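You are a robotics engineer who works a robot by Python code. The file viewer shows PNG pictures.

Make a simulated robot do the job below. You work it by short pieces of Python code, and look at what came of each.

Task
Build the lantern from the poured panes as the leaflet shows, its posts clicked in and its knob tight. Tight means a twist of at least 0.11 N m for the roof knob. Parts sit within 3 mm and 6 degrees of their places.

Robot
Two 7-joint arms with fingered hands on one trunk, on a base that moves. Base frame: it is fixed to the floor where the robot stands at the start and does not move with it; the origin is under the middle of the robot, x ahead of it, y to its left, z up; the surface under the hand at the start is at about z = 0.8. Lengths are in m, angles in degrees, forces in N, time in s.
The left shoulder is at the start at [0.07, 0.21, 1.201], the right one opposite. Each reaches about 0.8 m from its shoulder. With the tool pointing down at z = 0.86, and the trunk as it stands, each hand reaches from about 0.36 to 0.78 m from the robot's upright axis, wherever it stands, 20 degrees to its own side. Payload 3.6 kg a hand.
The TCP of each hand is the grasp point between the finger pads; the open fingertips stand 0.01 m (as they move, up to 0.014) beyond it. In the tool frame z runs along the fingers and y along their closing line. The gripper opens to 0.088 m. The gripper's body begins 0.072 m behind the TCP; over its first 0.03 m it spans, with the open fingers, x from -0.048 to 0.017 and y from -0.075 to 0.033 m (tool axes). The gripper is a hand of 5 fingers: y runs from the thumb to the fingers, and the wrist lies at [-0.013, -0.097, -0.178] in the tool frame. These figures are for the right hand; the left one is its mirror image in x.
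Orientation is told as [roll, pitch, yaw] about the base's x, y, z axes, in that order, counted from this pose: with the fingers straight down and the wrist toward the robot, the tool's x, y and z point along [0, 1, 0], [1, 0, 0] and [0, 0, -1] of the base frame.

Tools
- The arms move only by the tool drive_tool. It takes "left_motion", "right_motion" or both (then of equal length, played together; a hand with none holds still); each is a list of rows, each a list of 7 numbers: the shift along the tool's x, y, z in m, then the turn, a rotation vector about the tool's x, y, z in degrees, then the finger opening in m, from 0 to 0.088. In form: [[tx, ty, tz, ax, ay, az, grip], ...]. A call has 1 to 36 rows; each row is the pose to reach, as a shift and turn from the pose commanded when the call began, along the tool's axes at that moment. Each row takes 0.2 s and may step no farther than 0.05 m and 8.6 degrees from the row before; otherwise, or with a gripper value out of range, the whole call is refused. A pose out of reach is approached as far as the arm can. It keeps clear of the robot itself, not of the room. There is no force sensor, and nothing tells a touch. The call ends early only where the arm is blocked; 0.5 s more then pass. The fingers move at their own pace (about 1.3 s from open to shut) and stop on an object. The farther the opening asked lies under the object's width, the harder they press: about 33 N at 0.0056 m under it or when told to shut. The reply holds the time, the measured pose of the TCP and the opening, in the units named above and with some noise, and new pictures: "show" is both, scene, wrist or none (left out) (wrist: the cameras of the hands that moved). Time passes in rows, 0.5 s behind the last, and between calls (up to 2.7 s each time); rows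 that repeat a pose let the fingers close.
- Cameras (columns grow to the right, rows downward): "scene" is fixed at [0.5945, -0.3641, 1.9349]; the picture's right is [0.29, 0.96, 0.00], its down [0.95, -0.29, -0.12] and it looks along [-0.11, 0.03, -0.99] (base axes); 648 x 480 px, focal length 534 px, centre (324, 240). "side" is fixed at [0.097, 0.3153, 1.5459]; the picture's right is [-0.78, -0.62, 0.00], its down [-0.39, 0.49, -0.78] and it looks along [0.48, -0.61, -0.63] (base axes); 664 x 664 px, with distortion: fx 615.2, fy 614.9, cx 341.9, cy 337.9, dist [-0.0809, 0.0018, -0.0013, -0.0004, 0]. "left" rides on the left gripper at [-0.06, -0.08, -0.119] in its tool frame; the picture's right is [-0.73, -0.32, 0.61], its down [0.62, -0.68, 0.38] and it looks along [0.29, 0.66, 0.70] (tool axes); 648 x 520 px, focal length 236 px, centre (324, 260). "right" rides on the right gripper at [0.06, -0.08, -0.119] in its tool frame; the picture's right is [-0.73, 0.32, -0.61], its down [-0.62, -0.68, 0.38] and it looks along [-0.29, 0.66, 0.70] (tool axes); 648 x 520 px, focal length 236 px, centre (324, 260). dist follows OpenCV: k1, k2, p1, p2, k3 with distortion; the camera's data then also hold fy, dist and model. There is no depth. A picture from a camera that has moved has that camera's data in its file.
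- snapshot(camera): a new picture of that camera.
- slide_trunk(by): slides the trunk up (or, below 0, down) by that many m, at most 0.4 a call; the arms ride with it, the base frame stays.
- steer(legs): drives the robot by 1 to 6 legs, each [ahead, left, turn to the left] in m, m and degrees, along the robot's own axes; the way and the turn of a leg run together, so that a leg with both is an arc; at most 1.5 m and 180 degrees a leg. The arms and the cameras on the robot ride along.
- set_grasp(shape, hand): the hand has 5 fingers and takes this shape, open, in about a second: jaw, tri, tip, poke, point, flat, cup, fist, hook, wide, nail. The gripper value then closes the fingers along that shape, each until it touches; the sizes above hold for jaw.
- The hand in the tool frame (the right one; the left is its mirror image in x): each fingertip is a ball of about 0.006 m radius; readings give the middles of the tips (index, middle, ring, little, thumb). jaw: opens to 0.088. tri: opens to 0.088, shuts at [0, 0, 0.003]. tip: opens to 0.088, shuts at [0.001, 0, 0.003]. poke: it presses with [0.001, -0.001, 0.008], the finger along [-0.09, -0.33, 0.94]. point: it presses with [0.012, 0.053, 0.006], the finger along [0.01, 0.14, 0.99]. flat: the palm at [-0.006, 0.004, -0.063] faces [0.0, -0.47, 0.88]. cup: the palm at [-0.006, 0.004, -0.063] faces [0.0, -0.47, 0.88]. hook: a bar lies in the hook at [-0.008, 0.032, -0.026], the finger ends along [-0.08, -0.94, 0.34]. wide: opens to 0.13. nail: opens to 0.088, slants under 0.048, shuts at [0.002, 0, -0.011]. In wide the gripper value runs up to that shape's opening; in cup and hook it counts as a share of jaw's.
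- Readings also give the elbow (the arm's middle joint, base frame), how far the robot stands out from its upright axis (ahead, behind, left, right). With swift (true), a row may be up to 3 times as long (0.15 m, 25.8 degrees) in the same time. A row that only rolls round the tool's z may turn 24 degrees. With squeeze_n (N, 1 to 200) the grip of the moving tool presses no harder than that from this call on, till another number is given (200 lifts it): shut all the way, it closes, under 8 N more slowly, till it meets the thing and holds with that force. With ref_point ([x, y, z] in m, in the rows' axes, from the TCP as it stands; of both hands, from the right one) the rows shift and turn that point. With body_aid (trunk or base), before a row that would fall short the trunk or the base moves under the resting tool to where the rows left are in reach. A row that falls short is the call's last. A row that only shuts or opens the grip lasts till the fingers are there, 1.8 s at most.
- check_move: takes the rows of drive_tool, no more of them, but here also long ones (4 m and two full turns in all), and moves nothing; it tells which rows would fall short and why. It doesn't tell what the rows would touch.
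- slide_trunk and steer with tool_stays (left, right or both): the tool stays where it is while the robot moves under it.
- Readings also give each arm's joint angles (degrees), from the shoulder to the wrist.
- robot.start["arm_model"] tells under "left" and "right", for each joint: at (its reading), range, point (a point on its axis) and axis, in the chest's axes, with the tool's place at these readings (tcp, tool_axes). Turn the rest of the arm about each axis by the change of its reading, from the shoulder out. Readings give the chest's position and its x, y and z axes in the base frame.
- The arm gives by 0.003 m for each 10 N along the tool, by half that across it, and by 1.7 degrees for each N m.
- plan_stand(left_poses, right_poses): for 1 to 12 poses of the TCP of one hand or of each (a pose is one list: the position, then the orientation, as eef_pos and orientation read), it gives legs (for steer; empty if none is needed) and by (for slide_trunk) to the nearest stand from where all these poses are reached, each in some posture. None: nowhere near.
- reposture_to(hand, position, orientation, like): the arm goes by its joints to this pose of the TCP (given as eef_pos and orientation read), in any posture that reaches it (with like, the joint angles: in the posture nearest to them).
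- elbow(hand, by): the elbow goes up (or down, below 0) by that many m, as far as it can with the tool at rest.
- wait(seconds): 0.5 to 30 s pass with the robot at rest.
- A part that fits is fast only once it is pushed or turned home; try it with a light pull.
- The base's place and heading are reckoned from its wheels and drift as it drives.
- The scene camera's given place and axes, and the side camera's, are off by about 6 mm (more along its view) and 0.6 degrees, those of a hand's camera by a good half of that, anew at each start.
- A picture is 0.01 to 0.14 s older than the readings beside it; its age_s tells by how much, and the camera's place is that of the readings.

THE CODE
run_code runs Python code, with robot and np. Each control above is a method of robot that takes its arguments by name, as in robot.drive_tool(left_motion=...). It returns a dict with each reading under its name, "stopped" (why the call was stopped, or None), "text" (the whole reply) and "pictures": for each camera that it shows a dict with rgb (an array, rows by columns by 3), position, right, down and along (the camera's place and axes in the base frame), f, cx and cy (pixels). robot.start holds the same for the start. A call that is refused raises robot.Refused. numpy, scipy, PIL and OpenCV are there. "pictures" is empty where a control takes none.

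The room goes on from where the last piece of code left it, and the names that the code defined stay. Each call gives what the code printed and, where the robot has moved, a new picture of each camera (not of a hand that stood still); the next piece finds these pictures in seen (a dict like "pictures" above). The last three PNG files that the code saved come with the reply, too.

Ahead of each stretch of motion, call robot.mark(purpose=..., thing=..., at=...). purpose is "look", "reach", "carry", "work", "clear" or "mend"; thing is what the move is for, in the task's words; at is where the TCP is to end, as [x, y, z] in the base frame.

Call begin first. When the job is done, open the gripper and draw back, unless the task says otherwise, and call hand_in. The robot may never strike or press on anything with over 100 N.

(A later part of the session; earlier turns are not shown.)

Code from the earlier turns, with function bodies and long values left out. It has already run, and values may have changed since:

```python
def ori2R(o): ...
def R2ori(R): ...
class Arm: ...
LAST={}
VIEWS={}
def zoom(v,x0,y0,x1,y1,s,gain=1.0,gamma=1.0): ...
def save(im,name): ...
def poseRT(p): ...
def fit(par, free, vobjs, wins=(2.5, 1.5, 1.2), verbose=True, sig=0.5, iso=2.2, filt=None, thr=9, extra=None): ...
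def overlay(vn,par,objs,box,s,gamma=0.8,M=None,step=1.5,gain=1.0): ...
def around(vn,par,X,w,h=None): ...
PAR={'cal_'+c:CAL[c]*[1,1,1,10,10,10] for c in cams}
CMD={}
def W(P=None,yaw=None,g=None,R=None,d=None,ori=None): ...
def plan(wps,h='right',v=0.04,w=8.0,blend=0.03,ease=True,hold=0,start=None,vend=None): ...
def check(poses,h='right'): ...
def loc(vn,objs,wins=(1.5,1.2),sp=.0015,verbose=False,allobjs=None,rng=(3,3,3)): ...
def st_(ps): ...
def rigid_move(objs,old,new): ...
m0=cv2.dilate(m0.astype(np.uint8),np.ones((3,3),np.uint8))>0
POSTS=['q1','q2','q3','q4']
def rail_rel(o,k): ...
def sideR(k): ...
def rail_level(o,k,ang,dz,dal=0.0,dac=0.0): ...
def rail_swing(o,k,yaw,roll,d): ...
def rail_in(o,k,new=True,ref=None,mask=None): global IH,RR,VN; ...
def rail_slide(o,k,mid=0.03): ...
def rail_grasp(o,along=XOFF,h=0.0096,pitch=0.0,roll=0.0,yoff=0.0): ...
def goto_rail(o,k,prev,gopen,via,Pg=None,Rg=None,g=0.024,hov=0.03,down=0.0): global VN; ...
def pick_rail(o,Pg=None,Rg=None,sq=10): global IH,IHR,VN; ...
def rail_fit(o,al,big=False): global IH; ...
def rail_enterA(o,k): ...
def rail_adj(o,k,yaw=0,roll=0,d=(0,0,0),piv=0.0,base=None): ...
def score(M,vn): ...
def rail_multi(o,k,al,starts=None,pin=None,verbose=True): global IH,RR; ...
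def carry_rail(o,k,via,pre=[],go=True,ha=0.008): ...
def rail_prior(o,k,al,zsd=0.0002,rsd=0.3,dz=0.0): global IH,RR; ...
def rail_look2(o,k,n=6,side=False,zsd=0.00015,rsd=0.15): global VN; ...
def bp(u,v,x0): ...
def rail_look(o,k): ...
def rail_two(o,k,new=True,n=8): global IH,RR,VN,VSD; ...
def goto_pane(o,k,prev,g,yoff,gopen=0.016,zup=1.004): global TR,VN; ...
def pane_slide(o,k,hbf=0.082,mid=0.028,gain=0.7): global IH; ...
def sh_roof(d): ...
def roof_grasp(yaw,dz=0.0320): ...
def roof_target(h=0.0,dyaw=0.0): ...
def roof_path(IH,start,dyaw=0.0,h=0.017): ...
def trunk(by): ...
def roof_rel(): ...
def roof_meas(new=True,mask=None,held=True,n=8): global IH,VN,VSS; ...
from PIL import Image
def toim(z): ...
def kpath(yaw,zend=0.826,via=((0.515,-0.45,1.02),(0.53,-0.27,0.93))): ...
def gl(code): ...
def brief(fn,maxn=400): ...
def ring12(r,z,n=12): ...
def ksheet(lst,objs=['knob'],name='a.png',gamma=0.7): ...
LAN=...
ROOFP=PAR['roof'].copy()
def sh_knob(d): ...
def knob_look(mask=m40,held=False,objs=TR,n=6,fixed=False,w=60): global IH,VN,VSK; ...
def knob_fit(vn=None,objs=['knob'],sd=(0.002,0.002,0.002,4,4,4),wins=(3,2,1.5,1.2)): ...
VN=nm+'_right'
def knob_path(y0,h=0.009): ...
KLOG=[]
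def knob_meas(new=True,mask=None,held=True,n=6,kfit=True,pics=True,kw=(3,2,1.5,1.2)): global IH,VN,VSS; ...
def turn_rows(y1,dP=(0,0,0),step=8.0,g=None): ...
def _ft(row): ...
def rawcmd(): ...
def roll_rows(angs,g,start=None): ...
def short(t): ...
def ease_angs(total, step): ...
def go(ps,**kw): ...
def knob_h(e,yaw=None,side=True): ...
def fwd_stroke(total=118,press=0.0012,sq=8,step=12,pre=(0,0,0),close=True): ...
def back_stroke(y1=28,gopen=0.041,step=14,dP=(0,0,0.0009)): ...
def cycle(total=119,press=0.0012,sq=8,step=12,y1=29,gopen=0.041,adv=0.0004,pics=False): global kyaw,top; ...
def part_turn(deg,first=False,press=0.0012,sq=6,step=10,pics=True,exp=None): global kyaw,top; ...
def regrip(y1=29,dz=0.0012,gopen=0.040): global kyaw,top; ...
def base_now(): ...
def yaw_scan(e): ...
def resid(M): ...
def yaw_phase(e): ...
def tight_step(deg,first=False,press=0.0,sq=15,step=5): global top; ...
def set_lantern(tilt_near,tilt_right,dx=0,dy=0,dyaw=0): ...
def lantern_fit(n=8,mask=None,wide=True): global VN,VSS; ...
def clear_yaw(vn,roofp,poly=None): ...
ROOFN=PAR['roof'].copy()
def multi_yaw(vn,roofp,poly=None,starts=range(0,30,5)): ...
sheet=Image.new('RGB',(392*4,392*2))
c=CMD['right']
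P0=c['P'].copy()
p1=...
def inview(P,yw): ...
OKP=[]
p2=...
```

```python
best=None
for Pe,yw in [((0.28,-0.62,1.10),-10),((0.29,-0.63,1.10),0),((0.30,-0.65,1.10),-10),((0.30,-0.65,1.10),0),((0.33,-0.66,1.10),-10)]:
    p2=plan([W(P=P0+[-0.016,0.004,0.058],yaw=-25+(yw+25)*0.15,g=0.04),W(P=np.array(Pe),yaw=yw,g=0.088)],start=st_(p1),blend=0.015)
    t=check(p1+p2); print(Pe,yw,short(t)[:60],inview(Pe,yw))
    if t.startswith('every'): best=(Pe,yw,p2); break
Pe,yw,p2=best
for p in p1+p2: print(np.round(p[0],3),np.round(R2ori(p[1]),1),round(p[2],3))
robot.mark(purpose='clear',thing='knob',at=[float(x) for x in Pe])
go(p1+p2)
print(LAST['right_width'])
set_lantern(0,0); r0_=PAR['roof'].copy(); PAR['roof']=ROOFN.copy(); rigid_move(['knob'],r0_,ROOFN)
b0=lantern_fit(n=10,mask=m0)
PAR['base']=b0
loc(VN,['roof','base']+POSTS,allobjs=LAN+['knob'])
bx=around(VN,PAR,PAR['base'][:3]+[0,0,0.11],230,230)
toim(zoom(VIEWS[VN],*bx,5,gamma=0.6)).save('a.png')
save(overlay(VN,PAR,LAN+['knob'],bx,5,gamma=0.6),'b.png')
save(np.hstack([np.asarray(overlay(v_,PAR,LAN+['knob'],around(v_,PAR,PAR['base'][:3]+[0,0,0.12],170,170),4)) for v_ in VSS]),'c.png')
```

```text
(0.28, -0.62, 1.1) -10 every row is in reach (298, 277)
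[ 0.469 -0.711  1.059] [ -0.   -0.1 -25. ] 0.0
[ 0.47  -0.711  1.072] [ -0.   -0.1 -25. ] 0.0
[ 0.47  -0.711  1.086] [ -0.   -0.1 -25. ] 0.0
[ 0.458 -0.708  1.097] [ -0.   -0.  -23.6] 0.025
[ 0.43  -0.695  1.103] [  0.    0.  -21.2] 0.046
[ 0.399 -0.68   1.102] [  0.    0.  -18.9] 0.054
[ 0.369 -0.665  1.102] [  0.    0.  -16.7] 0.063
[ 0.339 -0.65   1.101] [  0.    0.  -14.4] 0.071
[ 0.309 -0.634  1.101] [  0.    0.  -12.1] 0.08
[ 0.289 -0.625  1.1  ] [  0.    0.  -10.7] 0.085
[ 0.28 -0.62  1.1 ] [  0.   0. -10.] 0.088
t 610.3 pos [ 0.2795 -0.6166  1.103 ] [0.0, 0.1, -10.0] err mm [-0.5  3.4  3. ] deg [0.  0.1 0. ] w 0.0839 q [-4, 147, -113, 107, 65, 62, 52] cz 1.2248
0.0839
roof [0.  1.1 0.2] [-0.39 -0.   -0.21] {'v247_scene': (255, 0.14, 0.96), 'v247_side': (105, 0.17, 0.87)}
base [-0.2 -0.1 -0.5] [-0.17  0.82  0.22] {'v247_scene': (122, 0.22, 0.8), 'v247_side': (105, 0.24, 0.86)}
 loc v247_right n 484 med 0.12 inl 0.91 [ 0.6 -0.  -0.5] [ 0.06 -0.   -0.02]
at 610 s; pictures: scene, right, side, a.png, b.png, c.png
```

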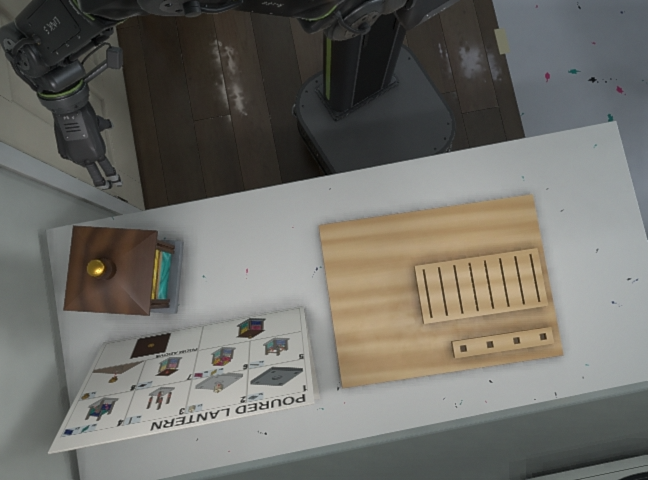

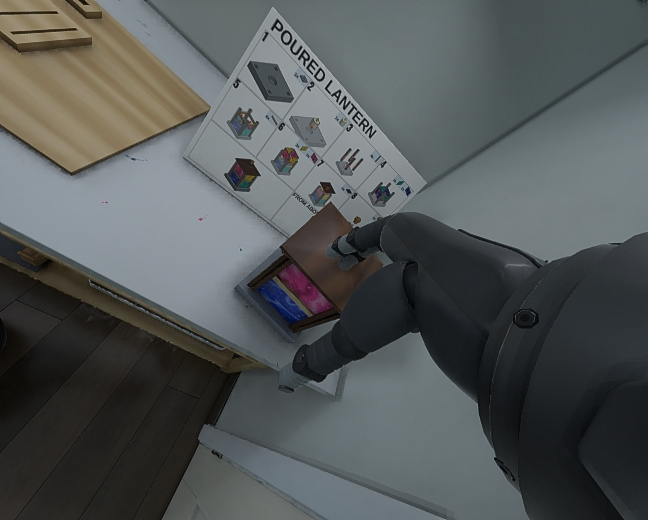

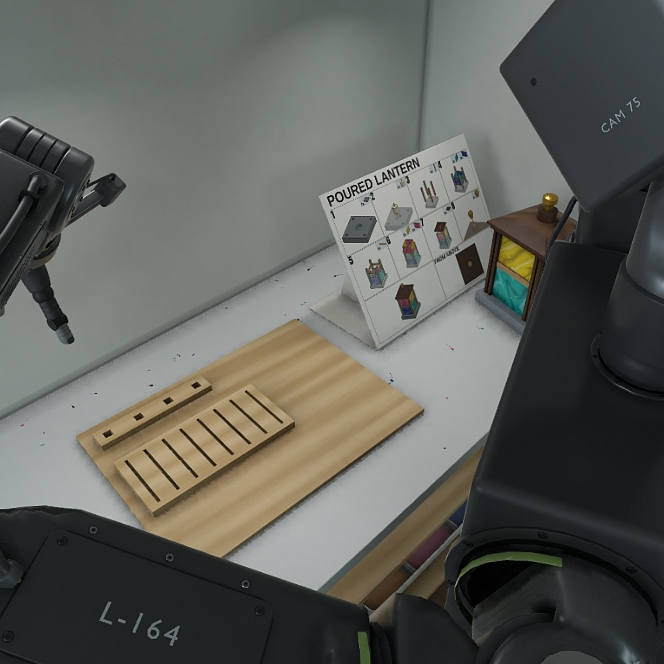

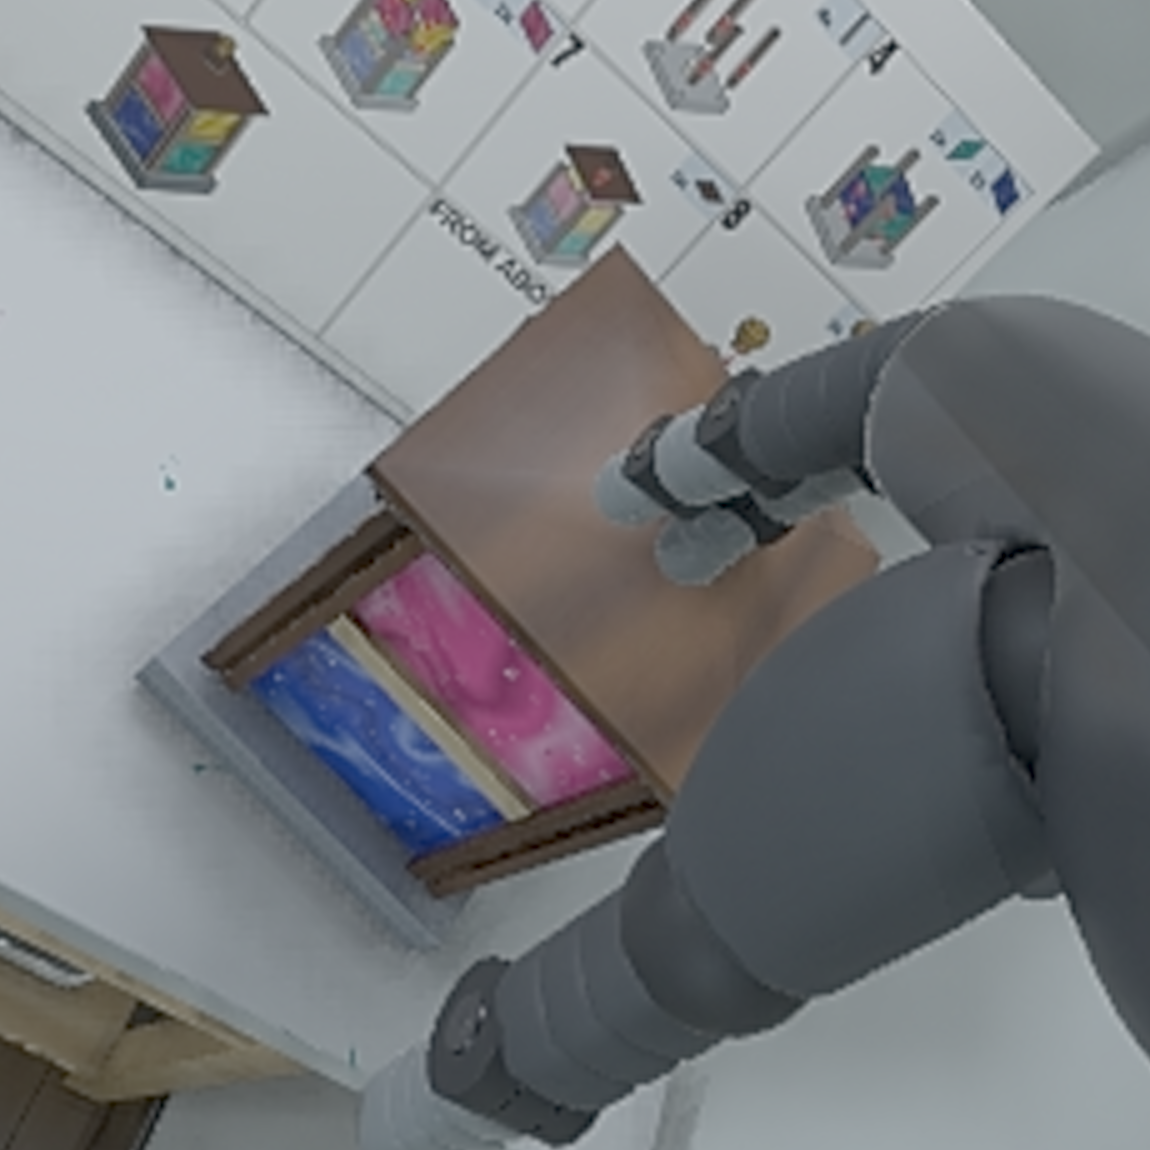

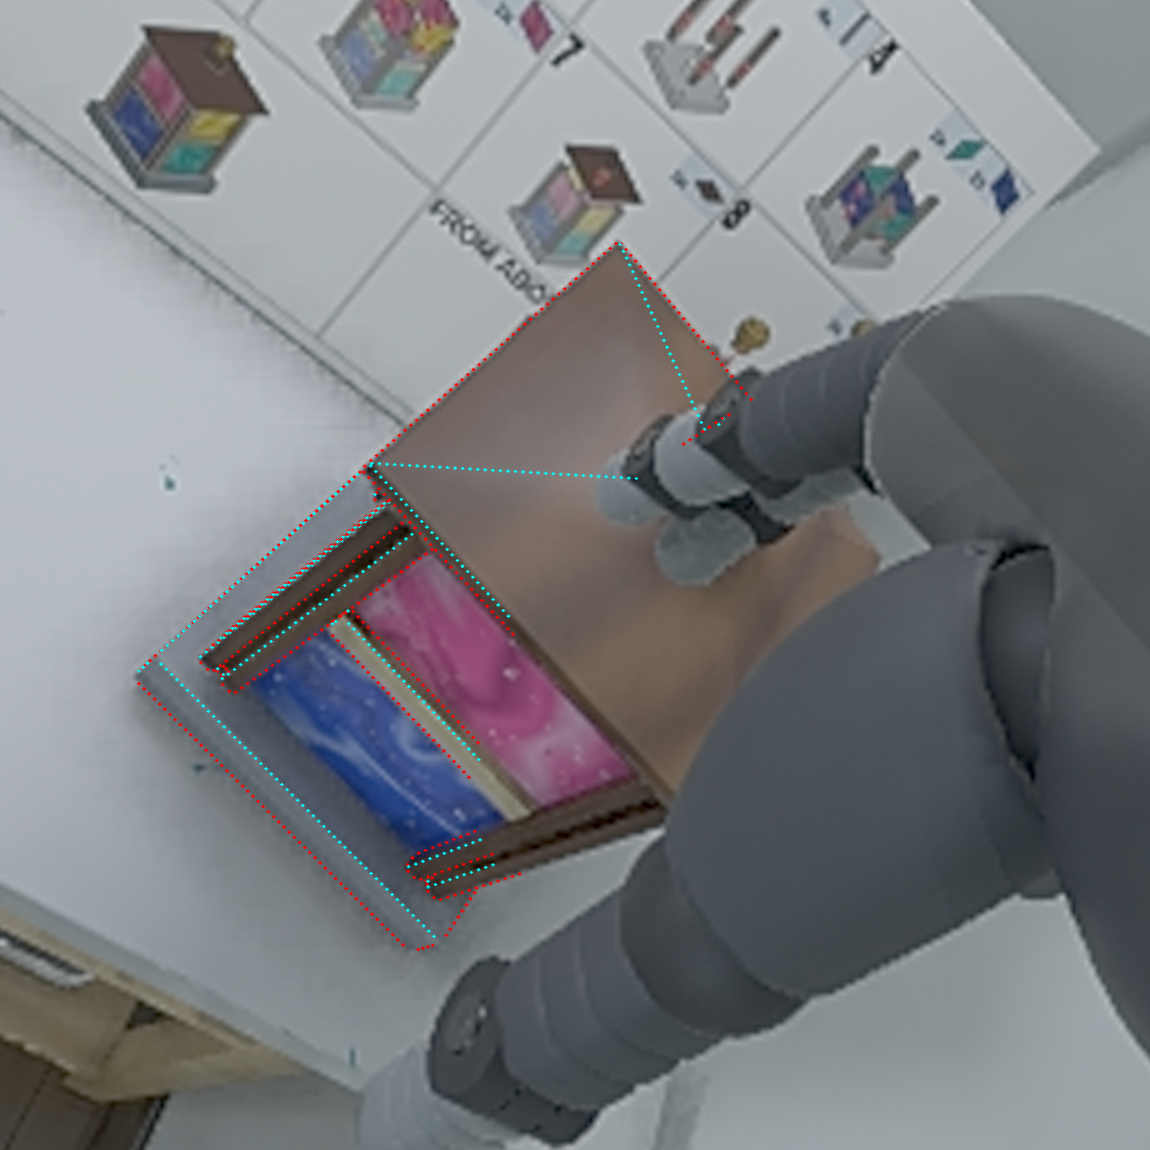

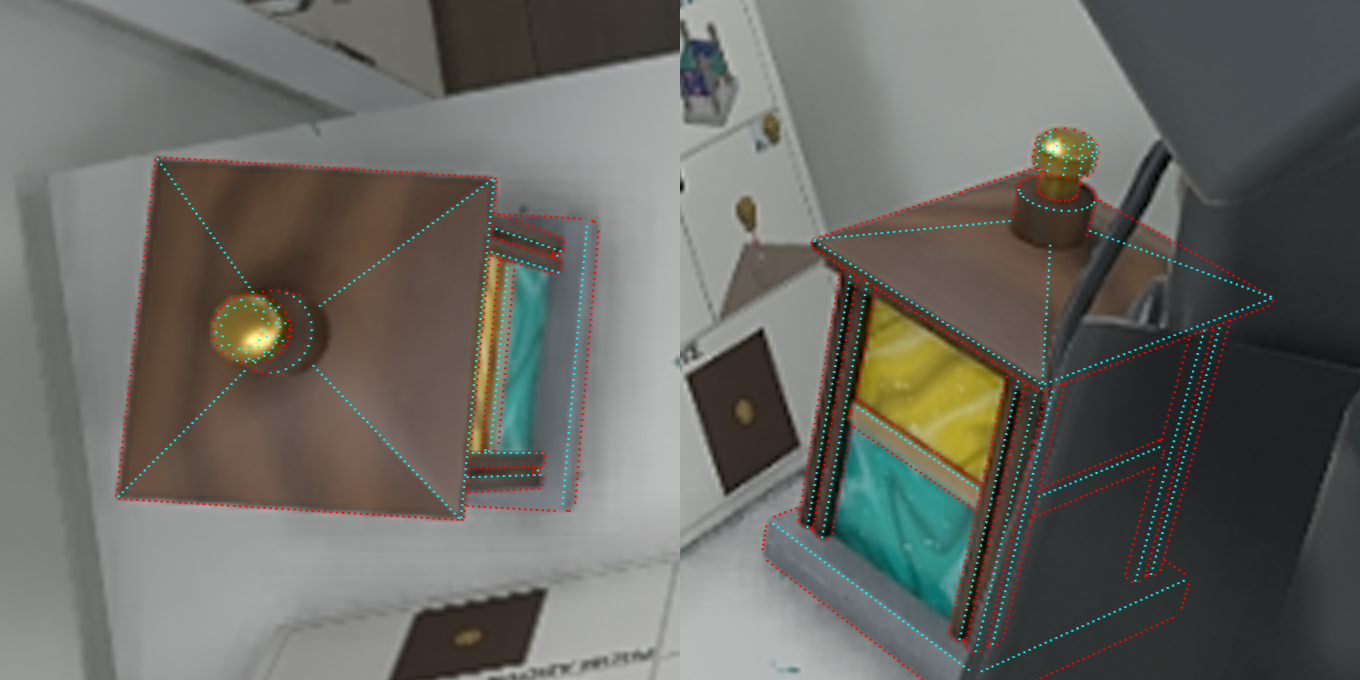

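Request:
hand_in()

```text
Handed in.
```

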